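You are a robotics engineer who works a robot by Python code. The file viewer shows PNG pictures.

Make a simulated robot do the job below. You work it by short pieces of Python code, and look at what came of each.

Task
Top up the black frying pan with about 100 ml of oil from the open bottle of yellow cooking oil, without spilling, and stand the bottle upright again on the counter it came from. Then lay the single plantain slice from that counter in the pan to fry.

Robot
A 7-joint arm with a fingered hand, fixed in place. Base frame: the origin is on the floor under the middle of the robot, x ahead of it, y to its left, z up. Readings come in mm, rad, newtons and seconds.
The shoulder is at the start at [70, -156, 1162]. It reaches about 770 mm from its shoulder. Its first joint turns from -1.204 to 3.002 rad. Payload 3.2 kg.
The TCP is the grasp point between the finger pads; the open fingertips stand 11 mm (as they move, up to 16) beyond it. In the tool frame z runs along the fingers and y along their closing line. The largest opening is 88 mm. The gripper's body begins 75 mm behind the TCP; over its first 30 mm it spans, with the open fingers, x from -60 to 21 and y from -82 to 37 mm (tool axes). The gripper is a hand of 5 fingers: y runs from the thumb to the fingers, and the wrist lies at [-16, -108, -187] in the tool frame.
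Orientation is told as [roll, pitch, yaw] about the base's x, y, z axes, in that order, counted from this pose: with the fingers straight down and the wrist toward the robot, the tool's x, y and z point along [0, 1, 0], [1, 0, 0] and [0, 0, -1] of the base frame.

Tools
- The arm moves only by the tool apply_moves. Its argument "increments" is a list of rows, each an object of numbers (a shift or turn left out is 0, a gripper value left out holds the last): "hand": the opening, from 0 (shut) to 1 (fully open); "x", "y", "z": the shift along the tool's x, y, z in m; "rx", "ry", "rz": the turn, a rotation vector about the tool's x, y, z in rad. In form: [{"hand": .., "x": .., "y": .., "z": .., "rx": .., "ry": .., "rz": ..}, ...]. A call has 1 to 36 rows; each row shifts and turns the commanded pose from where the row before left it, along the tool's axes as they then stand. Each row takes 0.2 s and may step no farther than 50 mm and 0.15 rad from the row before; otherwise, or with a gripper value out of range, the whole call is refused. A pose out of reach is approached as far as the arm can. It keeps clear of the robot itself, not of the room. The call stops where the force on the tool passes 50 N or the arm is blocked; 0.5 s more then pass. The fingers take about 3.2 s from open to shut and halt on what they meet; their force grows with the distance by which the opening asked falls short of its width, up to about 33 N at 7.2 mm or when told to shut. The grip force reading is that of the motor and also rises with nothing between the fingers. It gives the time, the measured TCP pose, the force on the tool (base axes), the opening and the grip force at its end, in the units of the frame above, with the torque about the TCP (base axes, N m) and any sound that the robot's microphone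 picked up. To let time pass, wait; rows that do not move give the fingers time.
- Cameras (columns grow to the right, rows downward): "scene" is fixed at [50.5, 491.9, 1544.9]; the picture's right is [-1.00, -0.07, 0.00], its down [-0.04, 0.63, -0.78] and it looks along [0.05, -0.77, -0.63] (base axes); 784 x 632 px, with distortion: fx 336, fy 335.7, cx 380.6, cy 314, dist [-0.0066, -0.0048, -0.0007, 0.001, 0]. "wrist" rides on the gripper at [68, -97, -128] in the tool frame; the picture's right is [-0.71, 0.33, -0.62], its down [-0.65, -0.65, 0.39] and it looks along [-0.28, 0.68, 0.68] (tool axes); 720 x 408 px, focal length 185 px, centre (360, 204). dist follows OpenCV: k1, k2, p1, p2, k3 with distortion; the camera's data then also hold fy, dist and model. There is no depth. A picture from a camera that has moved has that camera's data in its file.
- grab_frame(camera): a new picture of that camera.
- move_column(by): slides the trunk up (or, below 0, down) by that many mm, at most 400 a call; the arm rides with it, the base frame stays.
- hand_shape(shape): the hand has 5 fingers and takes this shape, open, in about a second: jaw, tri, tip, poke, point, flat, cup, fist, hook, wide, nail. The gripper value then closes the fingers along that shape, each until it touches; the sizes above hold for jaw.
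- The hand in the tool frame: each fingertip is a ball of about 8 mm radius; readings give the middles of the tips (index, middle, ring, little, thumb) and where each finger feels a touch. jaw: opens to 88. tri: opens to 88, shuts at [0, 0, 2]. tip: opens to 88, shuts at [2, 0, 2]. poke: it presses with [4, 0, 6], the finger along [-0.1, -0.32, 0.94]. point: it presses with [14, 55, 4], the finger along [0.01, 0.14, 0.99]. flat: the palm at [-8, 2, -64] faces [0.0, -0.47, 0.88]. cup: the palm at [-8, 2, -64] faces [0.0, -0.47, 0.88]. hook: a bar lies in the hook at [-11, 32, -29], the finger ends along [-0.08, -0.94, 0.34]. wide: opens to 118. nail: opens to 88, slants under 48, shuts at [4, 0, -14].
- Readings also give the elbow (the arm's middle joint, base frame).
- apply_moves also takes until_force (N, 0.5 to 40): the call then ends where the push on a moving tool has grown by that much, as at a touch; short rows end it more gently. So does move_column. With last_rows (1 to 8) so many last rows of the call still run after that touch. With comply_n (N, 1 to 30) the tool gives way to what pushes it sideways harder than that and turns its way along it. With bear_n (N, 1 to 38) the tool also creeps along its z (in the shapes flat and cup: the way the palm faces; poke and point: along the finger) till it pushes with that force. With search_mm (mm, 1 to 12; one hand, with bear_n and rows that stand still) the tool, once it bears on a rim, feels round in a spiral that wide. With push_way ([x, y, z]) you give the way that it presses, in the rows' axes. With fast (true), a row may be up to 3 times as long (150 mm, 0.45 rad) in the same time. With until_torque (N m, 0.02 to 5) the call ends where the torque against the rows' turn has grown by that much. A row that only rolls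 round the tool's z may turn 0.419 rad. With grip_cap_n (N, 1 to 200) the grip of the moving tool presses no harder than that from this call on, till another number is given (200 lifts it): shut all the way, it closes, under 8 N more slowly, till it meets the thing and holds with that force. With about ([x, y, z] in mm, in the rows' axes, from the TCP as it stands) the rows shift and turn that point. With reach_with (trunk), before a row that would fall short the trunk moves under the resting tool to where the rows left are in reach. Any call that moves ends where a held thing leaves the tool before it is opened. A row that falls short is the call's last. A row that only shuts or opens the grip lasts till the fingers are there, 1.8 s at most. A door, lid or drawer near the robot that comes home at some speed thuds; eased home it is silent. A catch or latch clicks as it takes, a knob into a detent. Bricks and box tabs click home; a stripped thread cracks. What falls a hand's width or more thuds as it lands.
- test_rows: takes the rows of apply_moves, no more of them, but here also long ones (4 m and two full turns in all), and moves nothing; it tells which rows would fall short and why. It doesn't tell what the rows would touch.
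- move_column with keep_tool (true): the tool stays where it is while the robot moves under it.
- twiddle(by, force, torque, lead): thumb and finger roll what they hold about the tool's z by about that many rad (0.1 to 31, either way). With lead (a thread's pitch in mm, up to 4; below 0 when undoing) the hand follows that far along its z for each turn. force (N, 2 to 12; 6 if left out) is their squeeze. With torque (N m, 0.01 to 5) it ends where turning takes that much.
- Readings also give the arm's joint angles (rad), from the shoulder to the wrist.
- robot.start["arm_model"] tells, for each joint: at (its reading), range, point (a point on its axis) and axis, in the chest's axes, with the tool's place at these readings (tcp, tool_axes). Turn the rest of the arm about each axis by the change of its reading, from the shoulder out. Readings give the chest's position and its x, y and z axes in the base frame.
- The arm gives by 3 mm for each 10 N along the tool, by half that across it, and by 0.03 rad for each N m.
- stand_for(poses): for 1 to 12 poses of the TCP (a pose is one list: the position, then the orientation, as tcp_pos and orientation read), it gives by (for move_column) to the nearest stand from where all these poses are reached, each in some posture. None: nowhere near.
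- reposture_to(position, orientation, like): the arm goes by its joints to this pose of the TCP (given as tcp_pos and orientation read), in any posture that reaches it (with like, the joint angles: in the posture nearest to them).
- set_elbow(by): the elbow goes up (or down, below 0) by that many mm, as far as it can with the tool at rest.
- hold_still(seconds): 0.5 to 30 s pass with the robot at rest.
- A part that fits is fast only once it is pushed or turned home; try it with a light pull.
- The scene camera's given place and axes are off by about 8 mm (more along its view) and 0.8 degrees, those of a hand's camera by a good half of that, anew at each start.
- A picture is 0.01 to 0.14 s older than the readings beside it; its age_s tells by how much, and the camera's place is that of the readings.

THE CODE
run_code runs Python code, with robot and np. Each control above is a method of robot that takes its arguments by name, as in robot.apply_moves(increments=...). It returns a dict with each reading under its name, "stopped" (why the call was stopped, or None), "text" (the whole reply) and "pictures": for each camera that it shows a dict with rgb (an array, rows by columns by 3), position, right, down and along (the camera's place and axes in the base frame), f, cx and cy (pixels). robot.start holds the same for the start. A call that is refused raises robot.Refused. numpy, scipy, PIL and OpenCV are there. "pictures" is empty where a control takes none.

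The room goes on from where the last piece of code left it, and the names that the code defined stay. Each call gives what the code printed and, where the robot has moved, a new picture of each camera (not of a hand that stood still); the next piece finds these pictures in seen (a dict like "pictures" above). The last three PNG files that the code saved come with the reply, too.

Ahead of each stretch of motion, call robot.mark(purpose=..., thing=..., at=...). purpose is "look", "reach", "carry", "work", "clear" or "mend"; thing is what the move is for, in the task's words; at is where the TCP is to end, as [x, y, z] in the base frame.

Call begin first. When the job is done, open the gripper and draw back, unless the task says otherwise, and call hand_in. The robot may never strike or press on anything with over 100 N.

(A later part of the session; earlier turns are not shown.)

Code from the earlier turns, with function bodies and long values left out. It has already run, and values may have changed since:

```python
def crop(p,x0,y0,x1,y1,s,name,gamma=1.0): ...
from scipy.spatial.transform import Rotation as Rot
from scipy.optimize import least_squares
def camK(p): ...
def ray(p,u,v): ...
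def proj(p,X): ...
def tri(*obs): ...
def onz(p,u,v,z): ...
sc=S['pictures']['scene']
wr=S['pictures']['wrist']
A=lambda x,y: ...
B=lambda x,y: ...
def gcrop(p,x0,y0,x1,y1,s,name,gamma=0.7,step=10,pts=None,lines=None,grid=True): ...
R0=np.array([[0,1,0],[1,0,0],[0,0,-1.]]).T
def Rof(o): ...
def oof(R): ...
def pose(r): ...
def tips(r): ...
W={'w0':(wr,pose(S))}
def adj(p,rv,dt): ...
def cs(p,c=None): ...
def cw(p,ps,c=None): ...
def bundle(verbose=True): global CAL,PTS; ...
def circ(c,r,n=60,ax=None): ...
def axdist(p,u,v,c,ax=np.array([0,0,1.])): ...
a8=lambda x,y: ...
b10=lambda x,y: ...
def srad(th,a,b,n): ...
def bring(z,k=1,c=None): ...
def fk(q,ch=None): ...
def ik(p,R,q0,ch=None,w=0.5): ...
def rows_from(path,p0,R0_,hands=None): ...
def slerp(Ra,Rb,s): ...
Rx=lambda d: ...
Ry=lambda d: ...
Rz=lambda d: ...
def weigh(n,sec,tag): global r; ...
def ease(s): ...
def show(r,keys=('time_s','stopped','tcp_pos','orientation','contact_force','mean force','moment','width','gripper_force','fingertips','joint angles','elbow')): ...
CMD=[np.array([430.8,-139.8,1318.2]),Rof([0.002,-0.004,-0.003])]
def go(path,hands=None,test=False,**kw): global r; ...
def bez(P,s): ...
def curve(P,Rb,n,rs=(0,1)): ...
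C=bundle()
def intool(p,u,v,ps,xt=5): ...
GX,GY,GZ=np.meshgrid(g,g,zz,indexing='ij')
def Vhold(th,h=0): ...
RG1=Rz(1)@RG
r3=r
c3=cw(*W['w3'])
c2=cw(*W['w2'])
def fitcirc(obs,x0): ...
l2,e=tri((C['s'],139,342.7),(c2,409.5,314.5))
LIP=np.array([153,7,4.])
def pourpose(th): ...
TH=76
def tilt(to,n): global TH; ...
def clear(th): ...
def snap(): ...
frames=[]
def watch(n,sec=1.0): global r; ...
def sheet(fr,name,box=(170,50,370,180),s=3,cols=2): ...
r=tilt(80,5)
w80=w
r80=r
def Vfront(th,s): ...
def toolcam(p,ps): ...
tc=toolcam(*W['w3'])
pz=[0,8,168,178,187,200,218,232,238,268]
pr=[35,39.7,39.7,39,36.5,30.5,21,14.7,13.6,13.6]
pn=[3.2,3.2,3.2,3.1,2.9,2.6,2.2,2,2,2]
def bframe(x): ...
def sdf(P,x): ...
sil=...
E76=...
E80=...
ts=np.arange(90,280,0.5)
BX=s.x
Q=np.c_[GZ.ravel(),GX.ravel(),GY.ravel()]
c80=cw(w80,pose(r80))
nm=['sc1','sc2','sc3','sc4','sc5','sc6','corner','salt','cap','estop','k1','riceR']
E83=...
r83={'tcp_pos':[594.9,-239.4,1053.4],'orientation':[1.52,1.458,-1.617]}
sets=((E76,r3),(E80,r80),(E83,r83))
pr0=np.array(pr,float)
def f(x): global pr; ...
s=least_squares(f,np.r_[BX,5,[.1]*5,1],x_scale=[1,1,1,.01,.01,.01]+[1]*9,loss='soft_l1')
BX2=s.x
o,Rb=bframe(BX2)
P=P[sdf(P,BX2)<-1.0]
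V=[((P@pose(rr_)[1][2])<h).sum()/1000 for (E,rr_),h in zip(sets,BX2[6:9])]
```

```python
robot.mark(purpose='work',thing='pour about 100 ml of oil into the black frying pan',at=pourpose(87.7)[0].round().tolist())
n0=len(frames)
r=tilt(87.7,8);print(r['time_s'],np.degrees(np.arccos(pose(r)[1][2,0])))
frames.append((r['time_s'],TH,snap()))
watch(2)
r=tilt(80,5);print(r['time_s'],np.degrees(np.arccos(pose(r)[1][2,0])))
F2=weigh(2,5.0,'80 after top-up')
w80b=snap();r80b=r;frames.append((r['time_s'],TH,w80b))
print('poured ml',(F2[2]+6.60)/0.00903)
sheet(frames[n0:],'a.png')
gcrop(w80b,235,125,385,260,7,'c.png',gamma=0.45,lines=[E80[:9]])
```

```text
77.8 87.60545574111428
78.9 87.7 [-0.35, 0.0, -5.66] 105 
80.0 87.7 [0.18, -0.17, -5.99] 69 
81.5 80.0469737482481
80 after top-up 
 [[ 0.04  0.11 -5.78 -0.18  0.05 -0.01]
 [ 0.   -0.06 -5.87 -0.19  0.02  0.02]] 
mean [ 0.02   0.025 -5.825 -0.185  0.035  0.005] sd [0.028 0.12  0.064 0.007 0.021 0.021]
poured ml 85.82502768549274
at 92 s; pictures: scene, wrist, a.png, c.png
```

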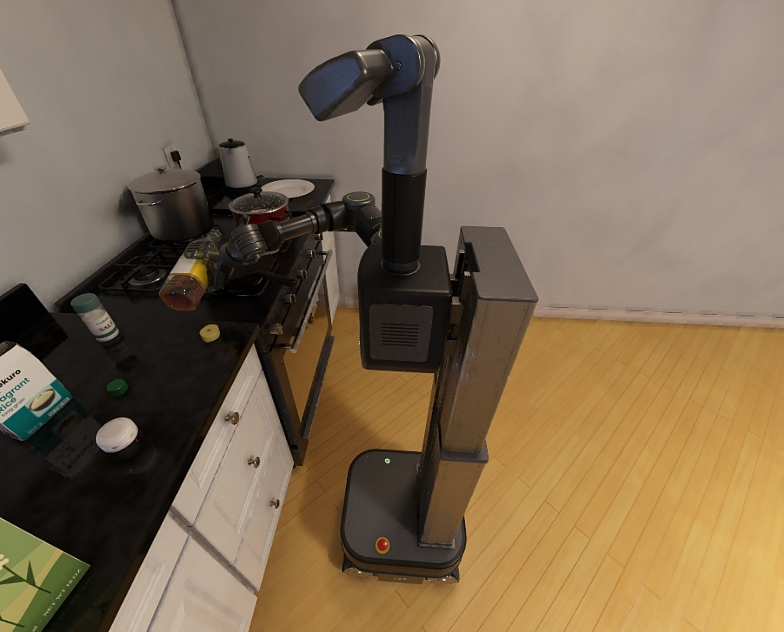

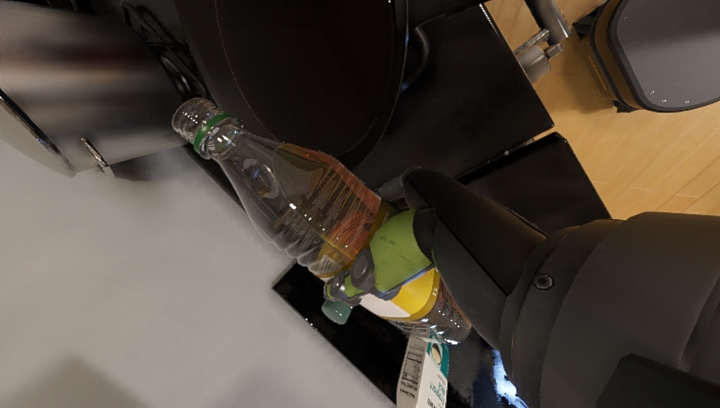

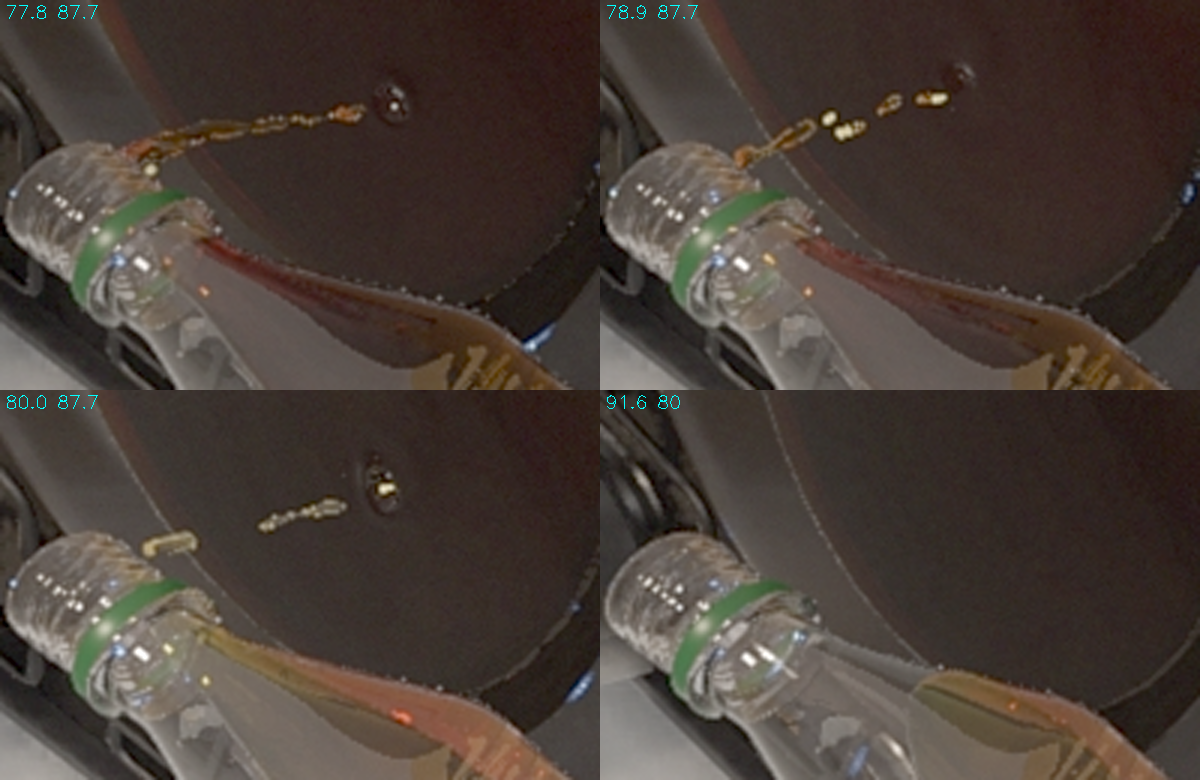

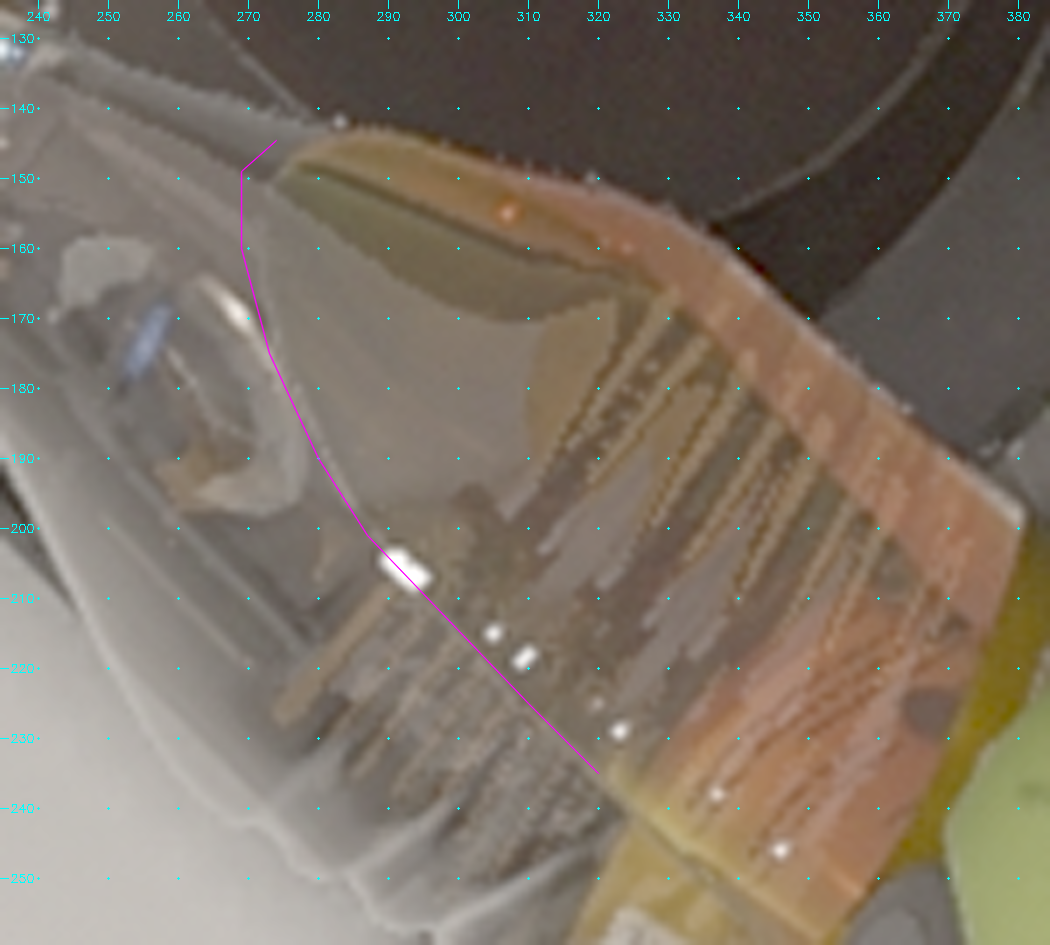

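```python
axb=np.array([0.997,-0.018,0.065]);axb/=np.linalg.norm(axb)
def upright(Rt,axb):
    a=Rt@axb;v=np.cross(a,[0,0,1.]);return Rot.from_rotvec(v/np.linalg.norm(v)*np.arcsin(np.linalg.norm(v))).as_matrix()@Rt
RU=upright(RG1,axb)
robot.mark(purpose='carry',thing='bottle of yellow cooking oil',at=[674,-59,1035])
path=curve([[603,-195,1082],[655,-75,1110],[673,-59,1066]],RU,26)
for p,R in path[::3]:
    pts=p+np.array([[-117,40,-4],[-61,62,0],[24,62,0],LIP])@R.T
    print(p.round(),pts.round().tolist())
go(path,test=True)
r=go(path);show(r)
F3=weigh(1,4.0,'upright after')
```

```text
[ 599. -234. 1053.] [[595.0, -127.0, 993.0], [599.0, -186.0, 981.0], [599.0, -269.0, 996.0], [603.0, -386.0, 1073.0]]
[ 600. -226. 1058.] [[596.0, -124.0, 989.0], [600.0, -184.0, 982.0], [600.0, -266.0, 1004.0], [604.0, -376.0, 1091.0]]
[ 605. -207. 1068.] [[602.0, -116.0, 983.0], [606.0, -177.0, 986.0], [605.0, -254.0, 1021.0], [608.0, -350.0, 1124.0]]
[ 616. -176. 1079.] [[614.0, -105.0, 977.0], [618.0, -163.0, 993.0], [616.0, -232.0, 1043.0], [617.0, -304.0, 1163.0]]
[ 631. -138. 1087.] [[631.0, -92.0, 972.0], [634.0, -145.0, 1000.0], [631.0, -201.0, 1065.0], [630.0, -243.0, 1199.0]]
[ 647. -102. 1089.] [[649.0, -84.0, 966.0], [651.0, -130.0, 1006.0], [647.0, -168.0, 1082.0], [645.0, -178.0, 1222.0]]
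[ 661.  -76. 1083.] [[664.0, -84.0, 960.0], [665.0, -120.0, 1008.0], [661.0, -143.0, 1090.0], [657.0, -123.0, 1229.0]]
[ 669.  -63. 1074.] [[673.0, -91.0, 953.0], [674.0, -118.0, 1006.0], [669.0, -127.0, 1091.0], [664.0, -87.0, 1225.0]]
[ 673.  -59. 1067.] [[677.0, -96.0, 949.0], [678.0, -120.0, 1004.0], [672.0, -122.0, 1089.0], [667.0, -70.0, 1219.0]]
every row is in reach
fingertips at the last pose, as now bent (base frame): [[674.0, -105.0, 1073.0], [678.0, -101.0, 1055.0], [677.0, -103.0, 1037.0], [659.0, -102.0, 1020.0], [676.0, -13.0, 1065.0]]
time_s: 97.6
tcp_pos: [673.4, -59.7, 1066.0]
orientation: [1.636, 0.015, -1.553]
contact_force: [0.0, 0.7, -6.7]
moment: [0.02, 0.05, 0.02]
width: 76.6
gripper_force: 26.1
shape: wide
fingertips: [[8.2, 44.2, -0.1], [-11.2, 41.0, 3.2], [-27.9, 43.7, 1.5], [-45.1, 41.6, -18.0], [-1.3, -46.5, 3.1]]
touch: [[9.0, 33.1, -20.9], [-11.2, 36.0, 3.8], [-30.1, 34.2, -21.5], [-45.7, 34.7, -21.8], [-1.6, -40.7, 1.8]]
joint angles: [1.597, 0.204, 1.131, 1.285, 0.155, 1.679, 0.459]
elbow: [319.4, -178.5, 1157.1]
joints allow a turn about the tool's z of: [6.283, -3.316]
trunk travel left (down, up): [-787.0, 53.0]
chest position: [2.4, 0.9, 1162.4]
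chest axes: [[1.0, 0.0, -0.0022], [0.0, 1.0, 0.0007], [0.0022, -0.0007, 1.0]]
upright after 
 [[-0.05  0.02 -5.81  0.    0.01  0.04]] 
mean [-0.05  0.02 -5.81  0.    0.01  0.04] sd
at 102 s; pictures: scene, wrist
```

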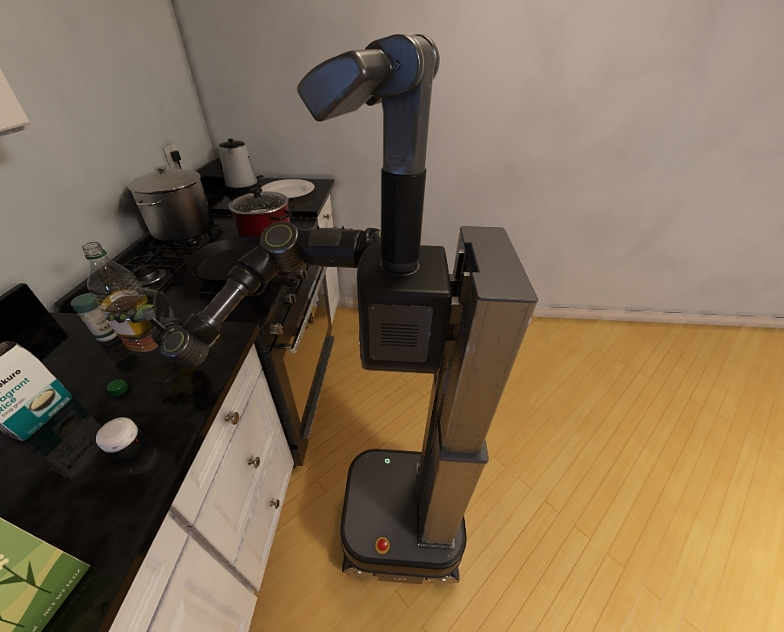

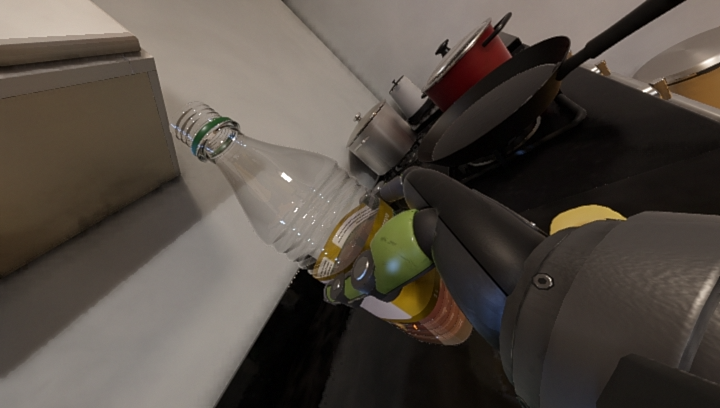

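```python
W['w4']=(seen['wrist'],pose(r));r4=r;sc4=seen['scene'];c4=cw(*W['w4'])
gcrop(c2,295,175,400,285,9,'a.png')
gcrop(c4,295,175,400,285,9,'b.png')
gcrop(sc4,70,230,190,360,8,'c.png')
```

```text
at 102 s; pictures: a.png, b.png, c.png
```

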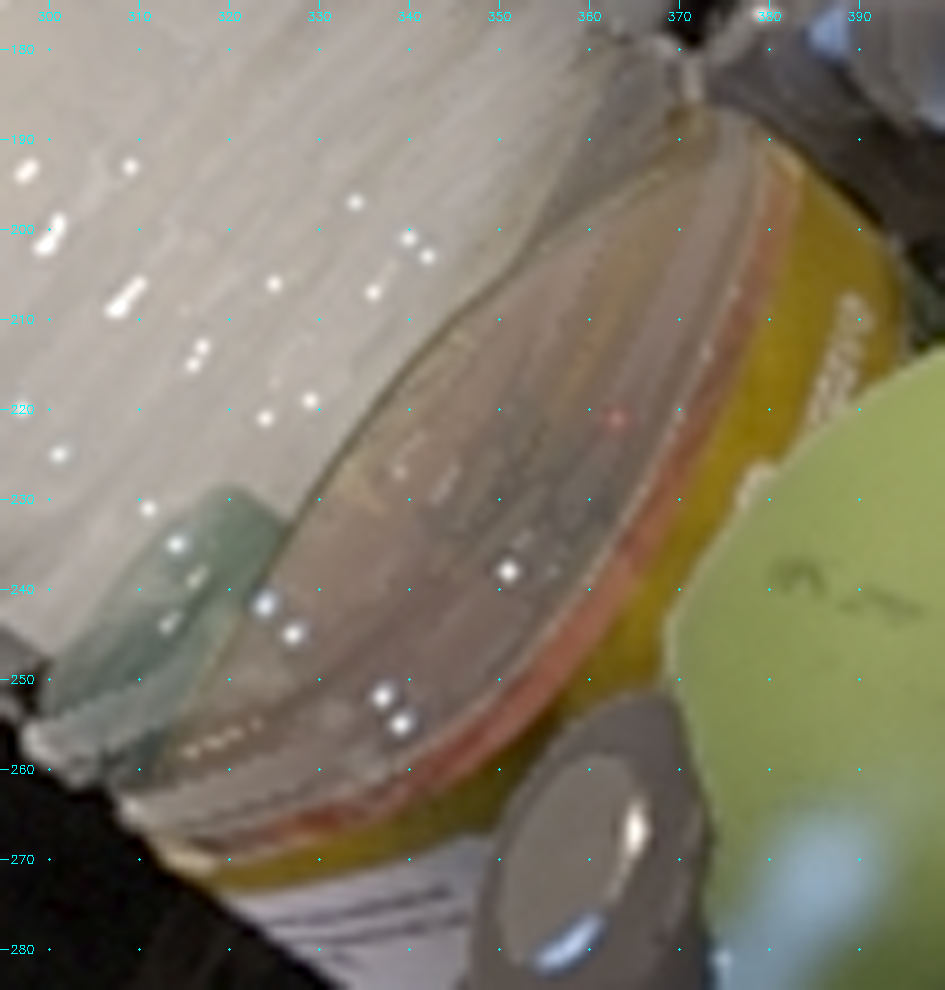

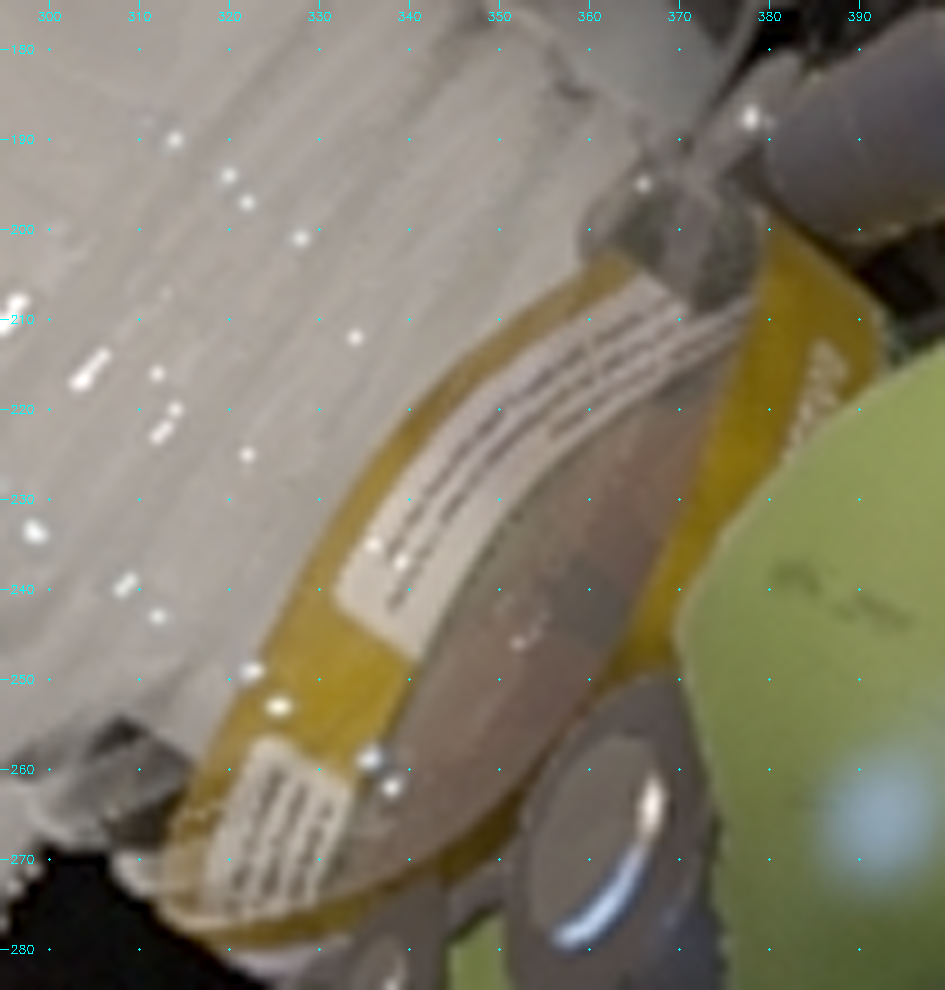

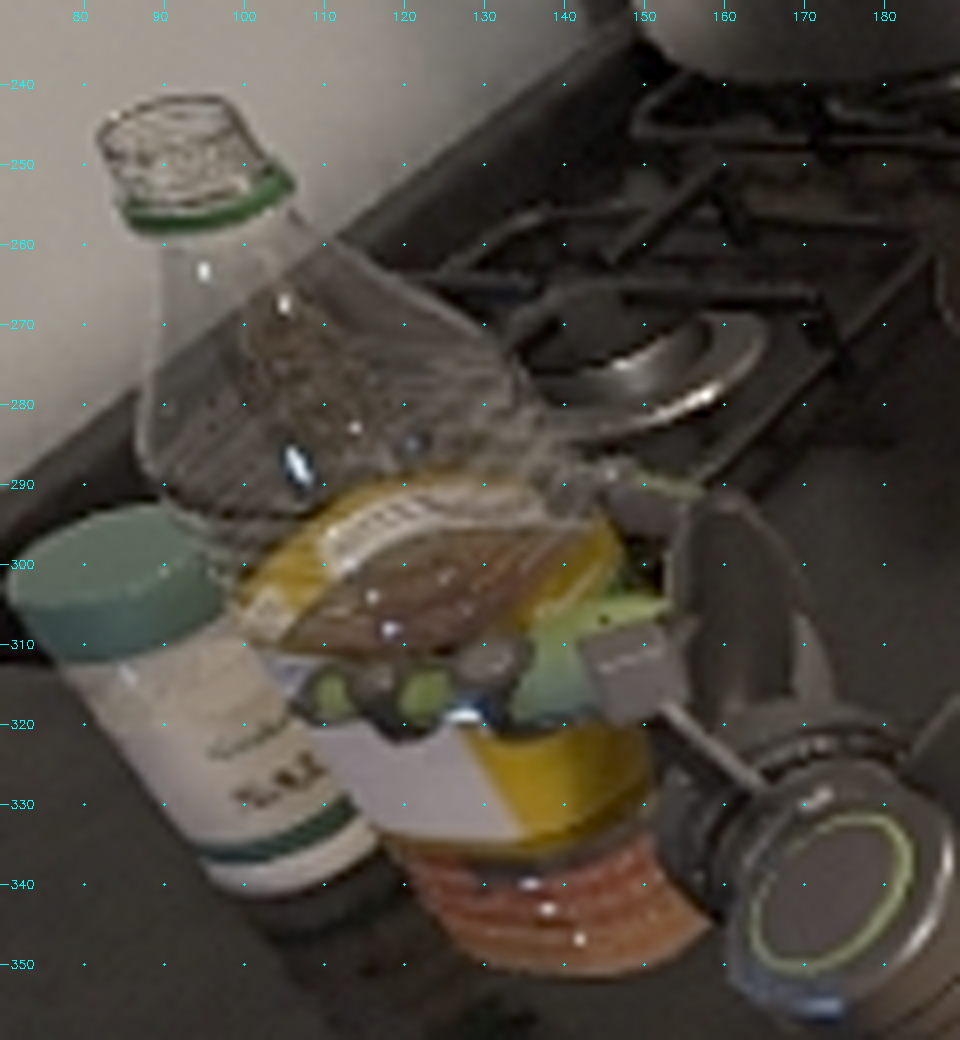

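```python
m4,e=tri((C['s'],90.3,245),(c4,196,117.5));print('mouth',m4,e)
m2,e=tri((C['s'],95.6,256.1),(c2,200.5,104));print('mouth before',m2,e)
l4,e=tri((C['s'],135,334.4),(c4,411,316));print('label corner',l4,e,'before',l2)
print('shift mouth',m4-m2,'shift label',l4-l2)
def wall(p,q,c,a,far=True):
    o,w=ray(p,*q);P=o+np.outer(np.arange(60,1200,.1),w);d=P[:,:2]-c[:2]
    i=np.where((np.abs(d)**3.2).sum(1)<a**3.2)[0];return P[i[-1] if far else i[0]].round(1)
cb2=np.array([675.4,-57.5]);cb4=cb2+((m4-m2)+(l4-l2))[:2]/2
print('before: oil near',[wall(c2,q,cb2,38.7,False)[2] for q in[(350,250),(360,238.5),(370,220)]],'label near',[wall(c2,q,cb2,39.7,False)[2] for q in[(353,255),(363,242.5),(373,223)]],'oil far',[wall(c2,q,cb2,38.7)[2] for q in[(330,228.5),(340,215.5),(350,206)]])
print('after: oil far',[wall(c4,q,cb4,38.7)[2] for q in[(340,249.5),(350,233.5),(360,223.5),(370,216.5)]],'label far',[wall(c4,q,cb4,39.7)[2] for q in[(325,244),(330,235),(340,220.5),(350,211)]],'label near',[wall(c4,q,cb4,39.7,False)[2] for q in[(350,263.5),(360,252),(370,231)]])
print('scene after: oil',[wall(C['s'],q,cb4,38.7)[2] for q in[(112,302),(120,297.3),(130,295.5)]],'label',[wall(C['s'],q,cb4,39.7)[2] for q in[(108,295),(116,289.7),(126,288)]])
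```

```text
mouth [ 666.598  -53.862 1216.026] [0.3, 0.3]
mouth before [ 674.985  -57.476 1188.012] [0.6, 0.6]
label corner [ 651.814  -18.658 1007.728] [1.1, 1.1] before [656.871 -20.383 978.673]
shift mouth [-8.387  3.614 28.014] shift label [-5.056  1.725 29.056]
before: oil near [np.float64(1055.5), np.float64(1055.4), np.float64(1055.8)] label near [np.float64(1052.0), np.float64(1052.5), np.float64(1053.2)] oil far [np.float64(1054.4), np.float64(1054.0), np.float64(1054.1)]
after: oil far [np.float64(1065.5), np.float64(1064.2), np.float64(1062.8), np.float64(1062.4)] label far [np.float64(1082.4), np.float64(1082.5), np.float64(1082.1), np.float64(1081.0)] label near [np.float64(1079.1), np.float64(1079.1), np.float64(1080.2)]
scene after: oil [np.float64(1064.7), np.float64(1063.1), np.float64(1061.5)] label [np.float64(1083.3), np.float64(1083.8), np.float64(1082.4)]
at 102 s; pictures: none, as the robot has not moved
```

```python
t4,R4=pose(r4)
a=np.array([-3.3,1.9,209.]);a/=np.linalg.norm(a)
RU2=upright(CMD[1],R4.T@a)
robot.mark(purpose='carry',thing='bottle of yellow cooking oil',at=[678,-60,1036])
r=go(curve([[678,-60,1044]],RU2,5));print(r['tcp_pos'],r['contact_force'])
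r=go([(np.array([678,-60,z]),RU2) for z in np.arange(1042,1029,-2.)],until_force=4.0);show(r)
weigh(1,0.6,'set')
```

```text
[679.1, -61.6, 1044.0] [-0.7, 0.8, -5.9]
STOPPED stopped in row 7: the force on the tool changed by as much as was asked; the commanded pose now lies on the row's line, as far along as the tool got
time_s: 104.9
tcp_pos: [678.2, -60.5, 1037.0]
orientation: [1.612, 0.024, -1.552]
contact_force: [0.6, -0.6, -3.1]
moment: [-0.01, 0.05, 0.01]
width: 75.5
gripper_force: 26.2
shape: wide
fingertips: [[9.1, 44.2, 0.5], [-10.3, 39.8, 4.0], [-28.1, 42.6, 1.2], [-43.1, 41.1, -17.7], [-0.7, -47.1, 2.8]]
touch: [[9.4, 31.7, -21.0], [-9.3, 34.7, 2.4], [-31.3, 34.2, -20.6], [-44.7, 33.6, -20.6], [-1.0, -41.8, 2.8]]
joint angles: [1.539, 0.169, 1.112, 1.203, 0.154, 1.639, 0.489]
elbow: [318.4, -173.2, 1141.8]
joints allow a turn about the tool's z of: [6.283, -3.316]
trunk travel left (down, up): [-788.0, 52.0]
chest position: [1.9, -0.6, 1161.8]
chest axes: [[1.0, 0.0, -0.0017], [0.0, 1.0, 0.0008], [0.0017, -0.0008, 1.0]]
stopped in row 7: the force on the tool changed by as much as was asked; the commanded pose now lies on the row's line, as far along as the tool got
set 
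 [[ 0.77 -0.54 -2.19 -0.01  0.02  0.01]] 
mean [ 0.77 -0.54 -2.19 -0.01  0.02  0.01] sd
at 106 s; pictures: scene, wrist
```

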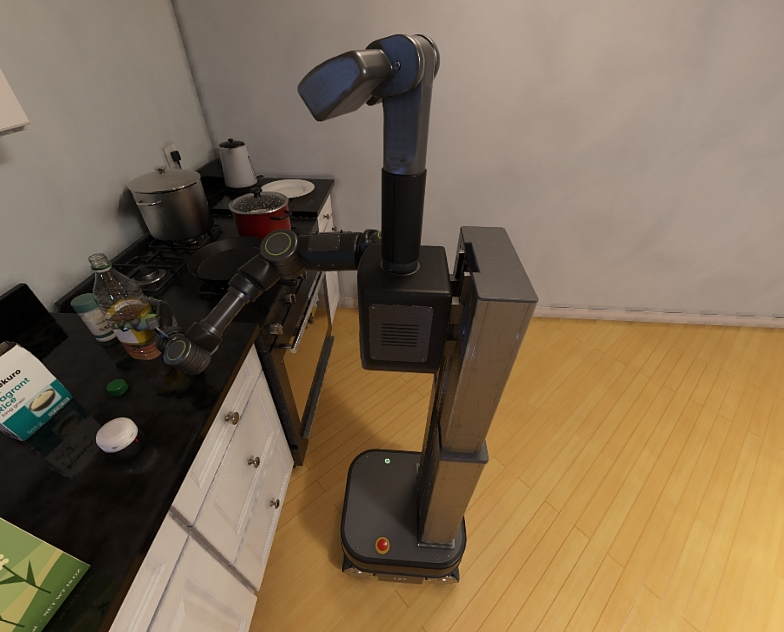

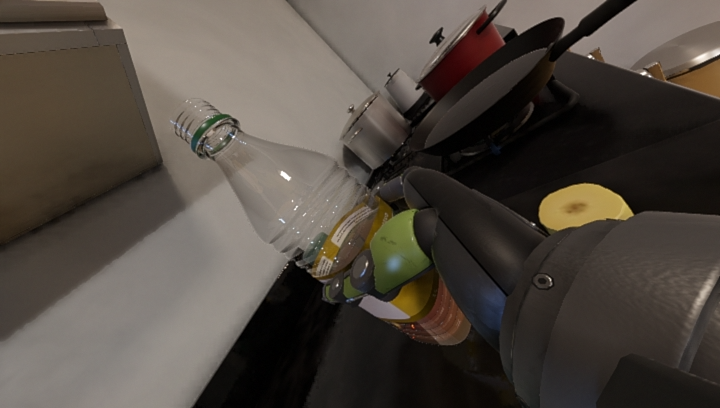

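```python
W['w5']=(seen['wrist'],pose(r));c5=cw(*W['w5'])
robot.mark(purpose='clear',thing='bottle of yellow cooking oil',at=[600,-63,1040])
p,R=CMD
r=go([(p+[0,0,-1.0],R)]*2,hands=[None,1.0]);show(r)
gcrop(c5,520,170,650,250,8,'a.png',pts=proj(c5,[PTS['dot']]))
gcrop(sc,190,315,230,350,20,'b.png',step=5)
gcrop(wr,260,220,300,255,20,'c.png',step=5)
```

```text
time_s: 108.0
tcp_pos: [678.7, -60.3, 1034.7]
orientation: [1.619, 0.023, -1.553]
contact_force: [0.1, -0.1, -0.3]
moment: [0.02, 0.01, 0.0]
width: 117.6
gripper_force: 0.1
shape: wide
fingertips: [[9.2, 65.1, -11.3], [-8.6, 65.7, -5.6], [-28.2, 65.9, -10.9], [-49.3, 59.4, -30.6], [-0.2, -68.0, -3.9]]
joint angles: [1.532, 0.164, 1.11, 1.194, 0.152, 1.639, 0.496]
elbow: [317.9, -170.0, 1140.3]
joints allow a turn about the tool's z of: [6.283, -3.316]
trunk travel left (down, up): [-788.0, 52.0]
chest position: [0.2, -1.8, 1162.4]
chest axes: [[1.0, 0.0, -0.0012], [0.0, 1.0, 0.0006], [0.0012, -0.0006, 1.0]]
at 108 s; pictures: scene, wrist, a.png, b.png, c.png
```

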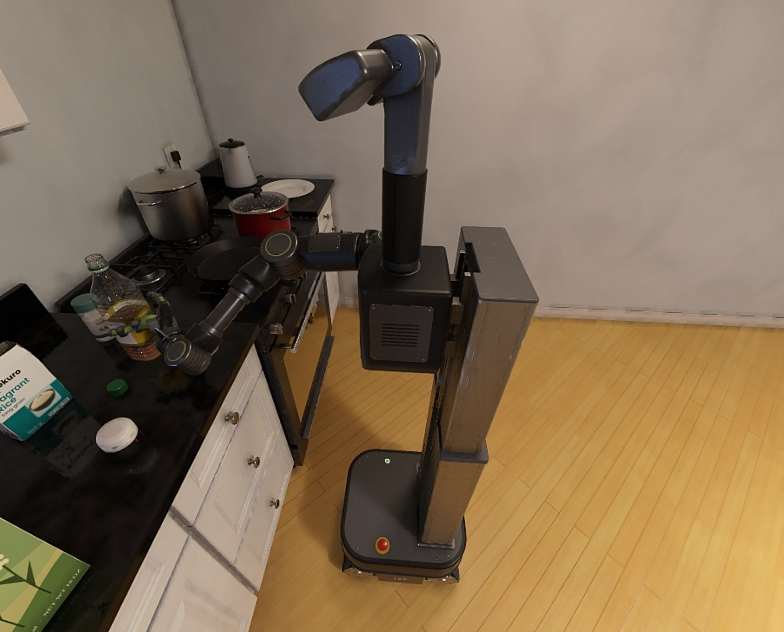

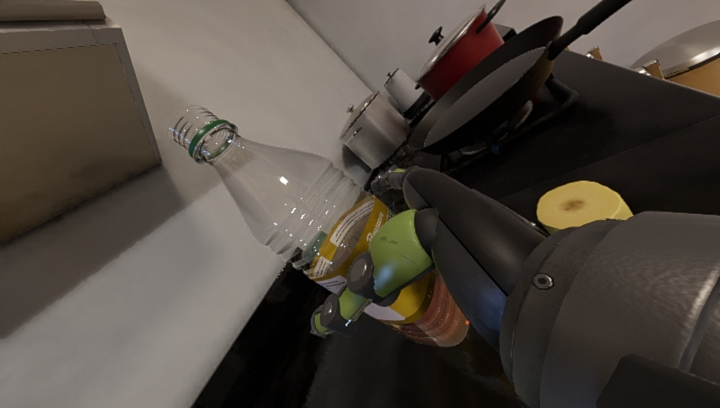

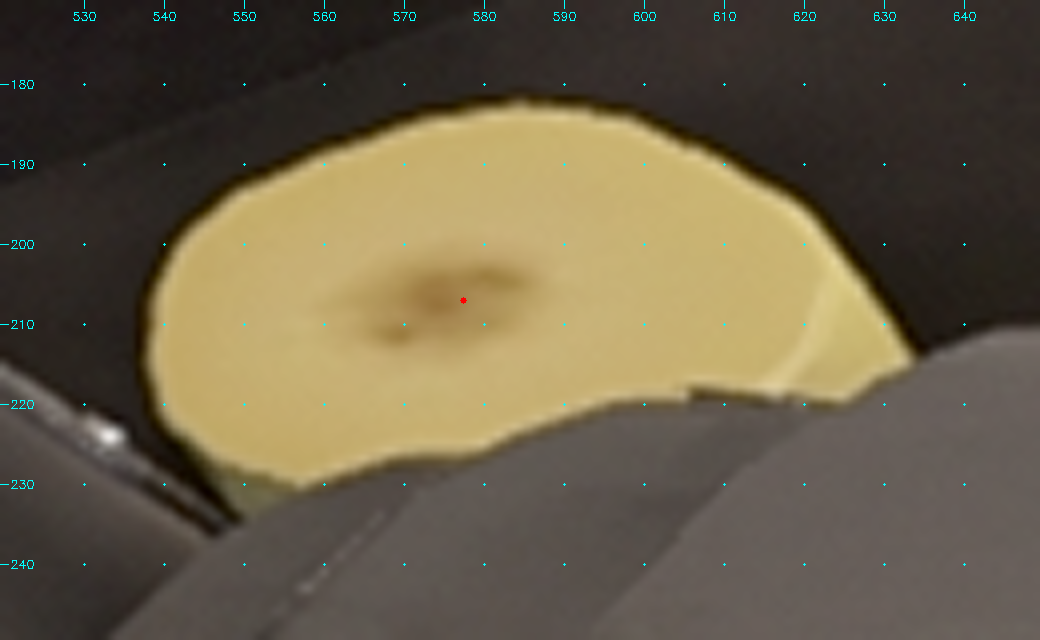

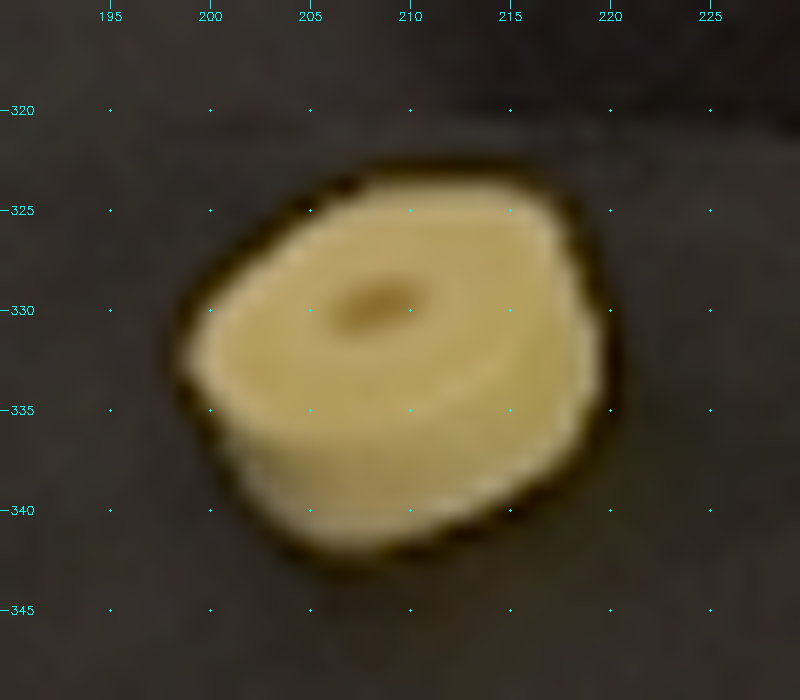

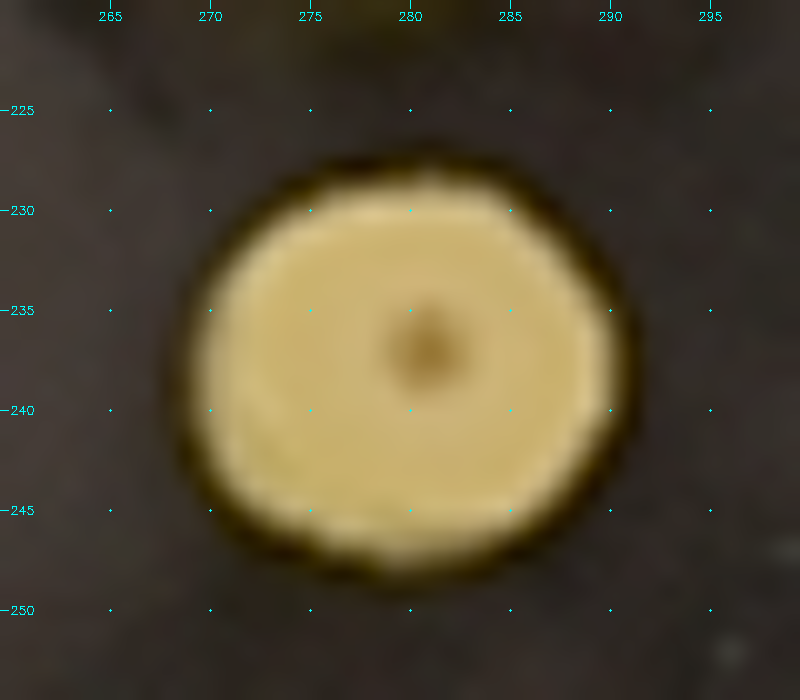

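```python
print(tri((C['s'],208.2,329.8),(C['w0'],280.9,237.1),(c5,574.5,207.3),(c2,573.3,213.8)))
top5=[(537.5,212),(540,202),(549,192.5),(560,187.5),(572,183.5),(585,181.7),(598,183.3),(610,188.7),(620,195),(623.5,204),(621,213),(615,218),(556,230),(545,227),(539,221)]
P=np.array([onz(c5,*q,938) for q in top5]);print(P[:,:2].round(1).tolist())
tops=[(198.7,332),(200,329),(205,325),(210,323.2),(215,323.5),(217.3,326),(216.5,330),(212,334.5),(206,336.5),(201,336)]
sl,e=fitcirc([(c5,top5),(C['s'],tops),(C['w0'],[(281,228),(286,230),(290.3,236),(289,242),(285,246)])],[547,-118,938,24]);print(sl,e)
for z in(915,918,921,924): print(z,[round(np.linalg.norm(onz(C['s'],*q,z)[:2]-sl[:2]),1) for q in[(203,340.5),(207,342),(212,340.5),(217,337.8)]])
def track(path,q,ch):
    for p,R in path:
        q,e=ik(p,R,q,ch)
    P=fk(q,ch)[2];print(q.round(2),round(e,1),'elbow',P[3].round(),'wrist',P[5].round());return q
ch=np.array(r['chest position'])
for yaw in(-70,-55,-40,-20):
    RS=Rz(yaw)@R0;print(yaw)
    q=track(curve([[560,-62,1040],[547,-118,1030],[547,-118,936]],RS,12),np.array(r['joint angles']),ch)
    q=track([(np.array([547,-118,1030.])+s_*np.array([45,-295,-70]),RS) for s_ in np.linspace(0,1,6)],q,ch)
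```

```text
(array([ 548.134, -118.96 ,  937.466]), [0.4, 1.2, 0.5, 0.6])
[[569.9, -124.7], [565.6, -135.3], [557.3, -143.0], [549.6, -144.4], [542.1, -144.3], [535.5, -141.4], [530.5, -135.3], [527.7, -126.6], [526.2, -118.5], [527.9, -110.2], [531.4, -103.6], [535.0, -100.8], [564.0, -101.8], [569.3, -107.1], [571.3, -114.6]]
[ 548.868 -120.942  936.833   23.453] 0.9422250435309832
915 [np.float64(23.4), np.float64(24.4), np.float64(21.2), np.float64(21.1)]
918 [np.float64(24.8), np.float64(27.4), np.float64(24.9), np.float64(24.3)]
921 [np.float64(26.6), np.float64(30.6), np.float64(28.6), np.float64(27.7)]
924 [np.float64(28.9), np.float64(33.9), np.float64(32.3), np.float64(31.1)]
-70
[ 1.7   0.48  1.27  1.47  1.19  1.73 -0.95] 0.0 elbow [ 301. -248. 1186.] wrist [ 495.  -22. 1123.]
[ 1.75  0.93  1.21  1.12  1.11  1.35 -1.63] 0.0 elbow [ 239. -339. 1184.] wrist [ 540. -317. 1147.]
-55
[ 1.8   0.57  1.17  1.63  1.16  1.56 -1.1 ] 0.0 elbow [ 290. -269. 1202.] wrist [ 472.  -39. 1123.]
[ 1.84  1.03  1.12  1.24  1.14  1.17 -1.84] 0.0 elbow [ 217. -356. 1191.] wrist [ 517. -334. 1147.]
-40
[ 1.9   0.65  1.05  1.75  1.13  1.37 -1.26] 0.0 elbow [ 275. -287. 1220.] wrist [ 454.  -61. 1123.]
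[ 1.93  1.11  1.01  1.3   1.23  0.99 -2.1 ] 0.0 elbow [ 199. -367. 1196.] wrist [ 499. -356. 1147.]
-20
[ 2.08  0.72  0.85  1.86  1.13  1.05 -1.51] 0.0 elbow [ 254. -303. 1245.] wrist [ 440.  -96. 1123.]
[ 2.05  1.14  0.84  1.27  1.52  0.77 -2.6 ] 0.0 elbow [ 187. -373. 1203.] wrist [ 485. -391. 1147.]
at 108 s; pictures: none, as the robot has not moved
```

```python
RS=Rz(-50)@R0
path=curve([[600,-61,1036],[565,-58,1042],[549,-121,1045],[549,-121,985]],RS,28,rs=(0.2,0.97))
box=np.array([[x,y,z] for x in(-61,24) for y in(-77,-59,57,77) for z in(-40,5)])
mn=1e9
for p,R in path:
    B_=p+box@R.T;d=np.maximum(np.abs(B_[:,0]-680),np.abs(B_[:,1]+54))-40;mn=min(mn,d.min())
print('clearance to bottle',mn,'lowest',min((p+box@R.T)[:,2].min() for p,R in path))
go(path,test=True)
assert mn>7
robot.mark(purpose='reach',thing='plantain slice',at=[549,-121,934])
r=go(path);show(r)
r=robot.hand_shape(shape='tri');show(r)
```

```text
clearance to bottle 11.141472971116954 lowest 971.5747978077231
every row is in reach
fingertips at the last pose, as now bent (base frame): [[598.0, -164.0, 994.0], [585.0, -177.0, 989.0], [570.0, -189.0, 994.0], [550.0, -198.0, 1013.0], [506.0, -68.0, 986.0]]
time_s: 113.8
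tcp_pos: [550.6, -121.2, 983.0]
orientation: [0.004, -0.006, -0.875]
contact_force: [-0.8, 0.2, 0.4]
moment: [0.0, -0.03, 0.0]
width: 117.6
gripper_force: 0.1
shape: wide
fingertips: [[9.2, 65.1, -11.3], [-8.6, 65.7, -5.6], [-28.2, 65.9, -10.9], [-49.3, 59.4, -30.6], [-0.2, -68.0, -3.9]]
joint angles: [1.934, 0.613, 1.155, 1.682, 1.223, 1.555, -1.213]
elbow: [280.4, -276.6, 1232.7]
joints allow a turn about the tool's z of: [1.396, -1.396]
trunk travel left (down, up): [-788.0, 52.0]
chest position: [2.2, -1.5, 1162.6]
chest axes: [[1.0, 0.0, -0.001], [0.0, 1.0, 0.001], [0.001, -0.001, 1.0]]
time_s: 114.7
tcp_pos: [550.4, -121.4, 983.2]
orientation: [0.006, -0.006, -0.875]
contact_force: [-0.9, 0.1, -0.4]
moment: [0.01, 0.0, 0.01]
width: 88.0
gripper_force: 0.0
shape: tri
fingertips: [[8.9, 50.0, -2.5], [-8.8, 51.9, 2.8], [-28.3, -4.0, -44.2], [-44.0, -5.7, -47.2], [0.4, -53.0, 1.9]]
joint angles: [1.934, 0.614, 1.155, 1.684, 1.223, 1.555, -1.211]
elbow: [280.4, -276.6, 1232.7]
trunk travel left (down, up): [-788.0, 52.0]
chest position: [2.2, -1.5, 1162.6]
chest axes: [[1.0, 0.0, -0.0009], [0.0, 1.0, 0.001], [0.0009, -0.001, 1.0]]
at 115 s; pictures: scene, wrist
```

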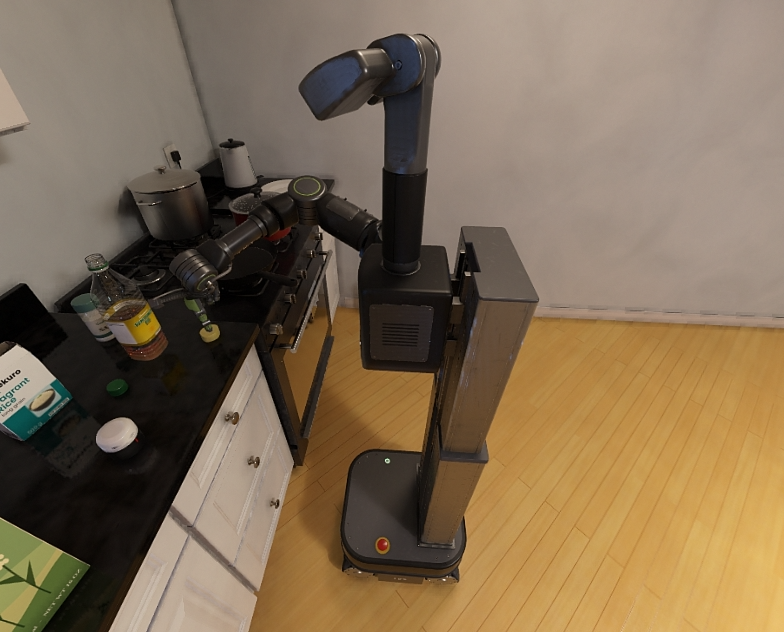

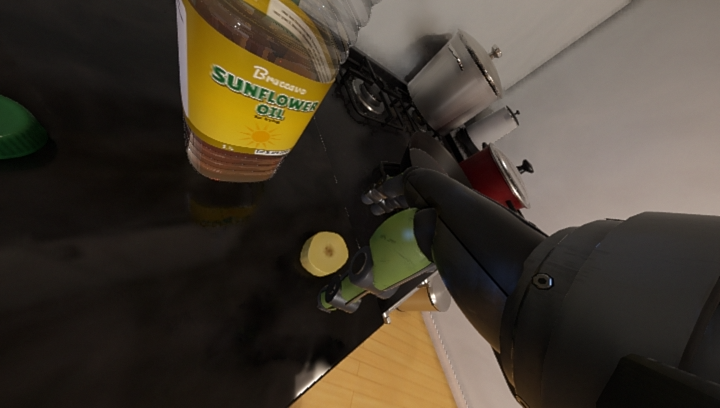

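```python
W['w6']=(seen['wrist'],pose(r));c6=cw(*W['w6'])
gcrop(c6,280,170,420,320,7,'a.png',lines=[proj(c6,circ(sl[:3],22.5)),proj(c6,circ([sl[0],sl[1],918],22.5))],pts=proj(c6,tips(r)))
gcrop(seen['scene'],170,270,250,350,12,'b.png',pts=proj(C['s'],tips(r)))
print(tri((C['s'],208.2,329.8),(c5,574.5,207.3),(c6,329.5,251.5)))
```

```text
(array([ 548.496, -118.181,  937.578]), [1.1, 0.7, 1.6])
at 115 s; pictures: a.png, b.png
```

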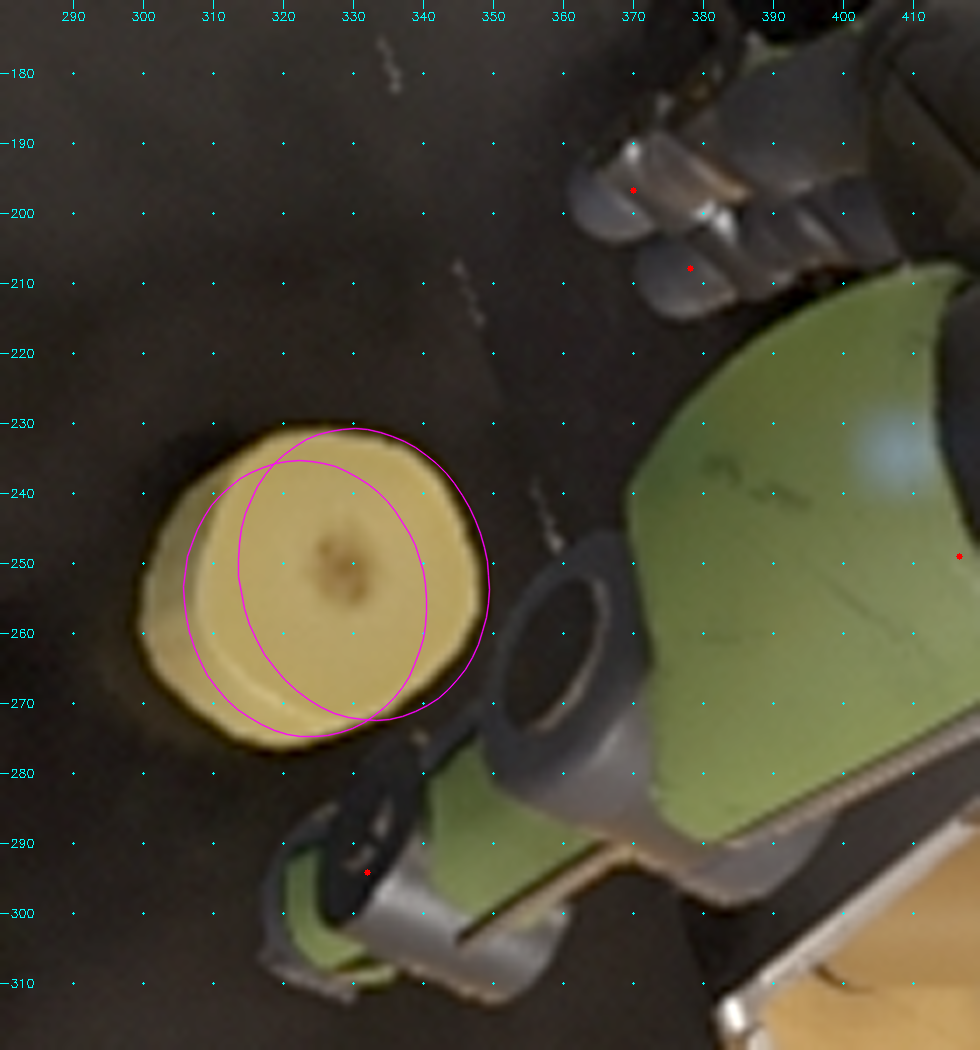

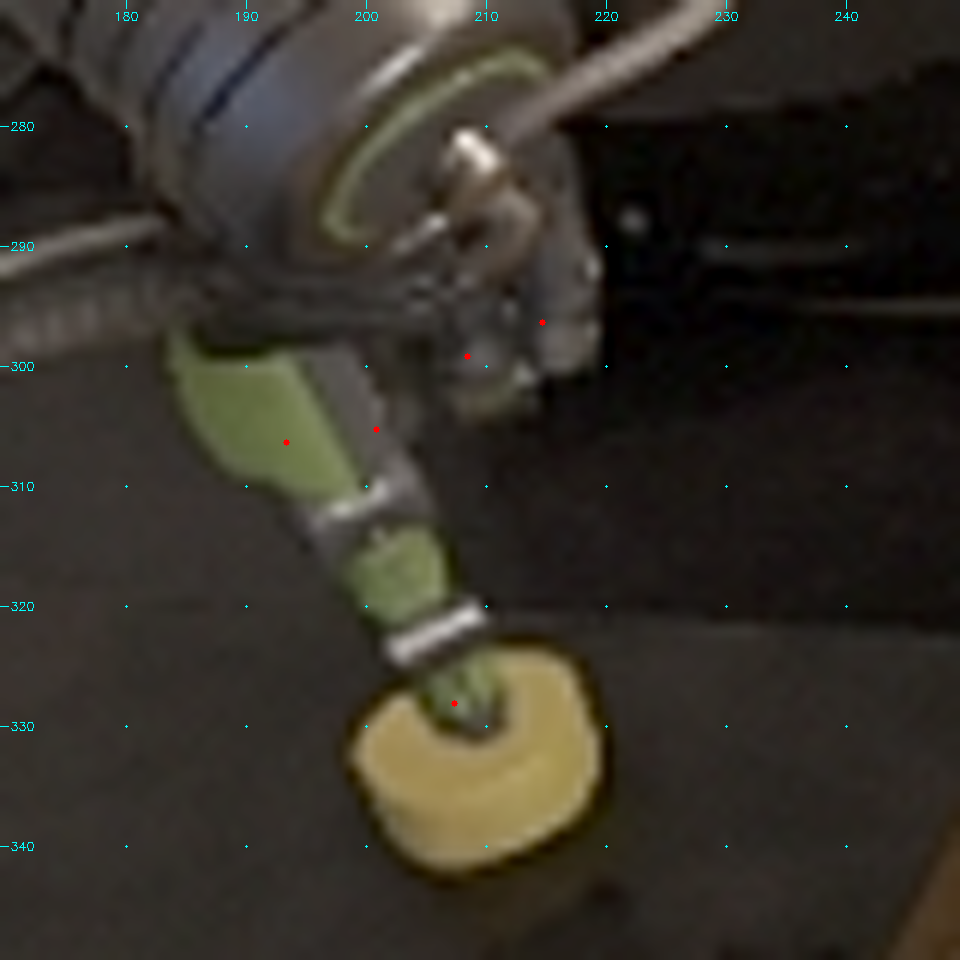

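```python
print(onz(c6,327.5,251.3,937))
ps=np.array([550.3,-118,936.5])
CMD[:]=pose(r)
path=curve([ps+[0,0,20],ps],RS,8)
r=go(path,hands=[0.72]*8);show(r)
assert not r['stopped']
r=robot.apply_moves(increments=[{'hand':0.0}]+[{}]*3,grip_cap_n=5);show(r)
```

```text
[ 549.854 -114.445  937.   ]
time_s: 116.7
tcp_pos: [549.2, -116.9, 935.8]
orientation: [-0.004, 0.0, -0.875]
contact_force: [-0.1, -0.6, -0.4]
moment: [-0.01, 0.06, -0.02]
width: 61.4
gripper_force: 0.1
shape: tri
fingertips: [[8.9, 35.7, 2.2], [-9.9, 39.3, 4.7], [-28.1, -4.1, -47.1], [-41.5, -6.7, -52.3], [0.7, -40.0, 2.6]]
joint angles: [1.855, 0.578, 1.105, 1.662, 1.175, 1.489, -1.147]
elbow: [286.6, -272.0, 1212.9]
joints allow a turn about the tool's z of: [1.396, -1.396]
trunk travel left (down, up): [-788.0, 52.0]
chest position: [2.2, -1.5, 1162.6]
chest axes: [[1.0, 0.0, -0.001], [0.0, 1.0, 0.001], [0.001, -0.001, 1.0]]
time_s: 118.8
tcp_pos: [549.2, -116.9, 935.7]
orientation: [-0.002, 0.0, -0.875]
contact_force: [0.1, -0.8, 0.3]
mean force: [0.16, -0.16, 0.16]
moment: [0.02, 0.01, 0.01]
width: 41.3
gripper_force: 5.4
shape: tri
fingertips: [[10.0, 25.4, 3.9], [-9.4, 28.6, 3.0], [-28.3, -3.8, -51.2], [-40.7, -7.1, -57.4], [0.1, -29.9, 1.9]]
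touch: [[5.9, 19.8, 2.2], [-7.4, 22.8, 2.6], -, -, [1.1, -24.6, 1.7]]
joint angles: [1.855, 0.578, 1.105, 1.663, 1.175, 1.489, -1.147]
elbow: [288.4, -267.0, 1213.4]
joints allow a turn about the tool's z of: [1.396, -1.396]
trunk travel left (down, up): [-788.0, 52.0]
chest position: [2.3, -1.5, 1162.6]
chest axes: [[1.0, 0.0, -0.001], [0.0, 1.0, 0.001], [0.001, -0.001, 1.0]]
at 119 s; pictures: scene, wrist
```

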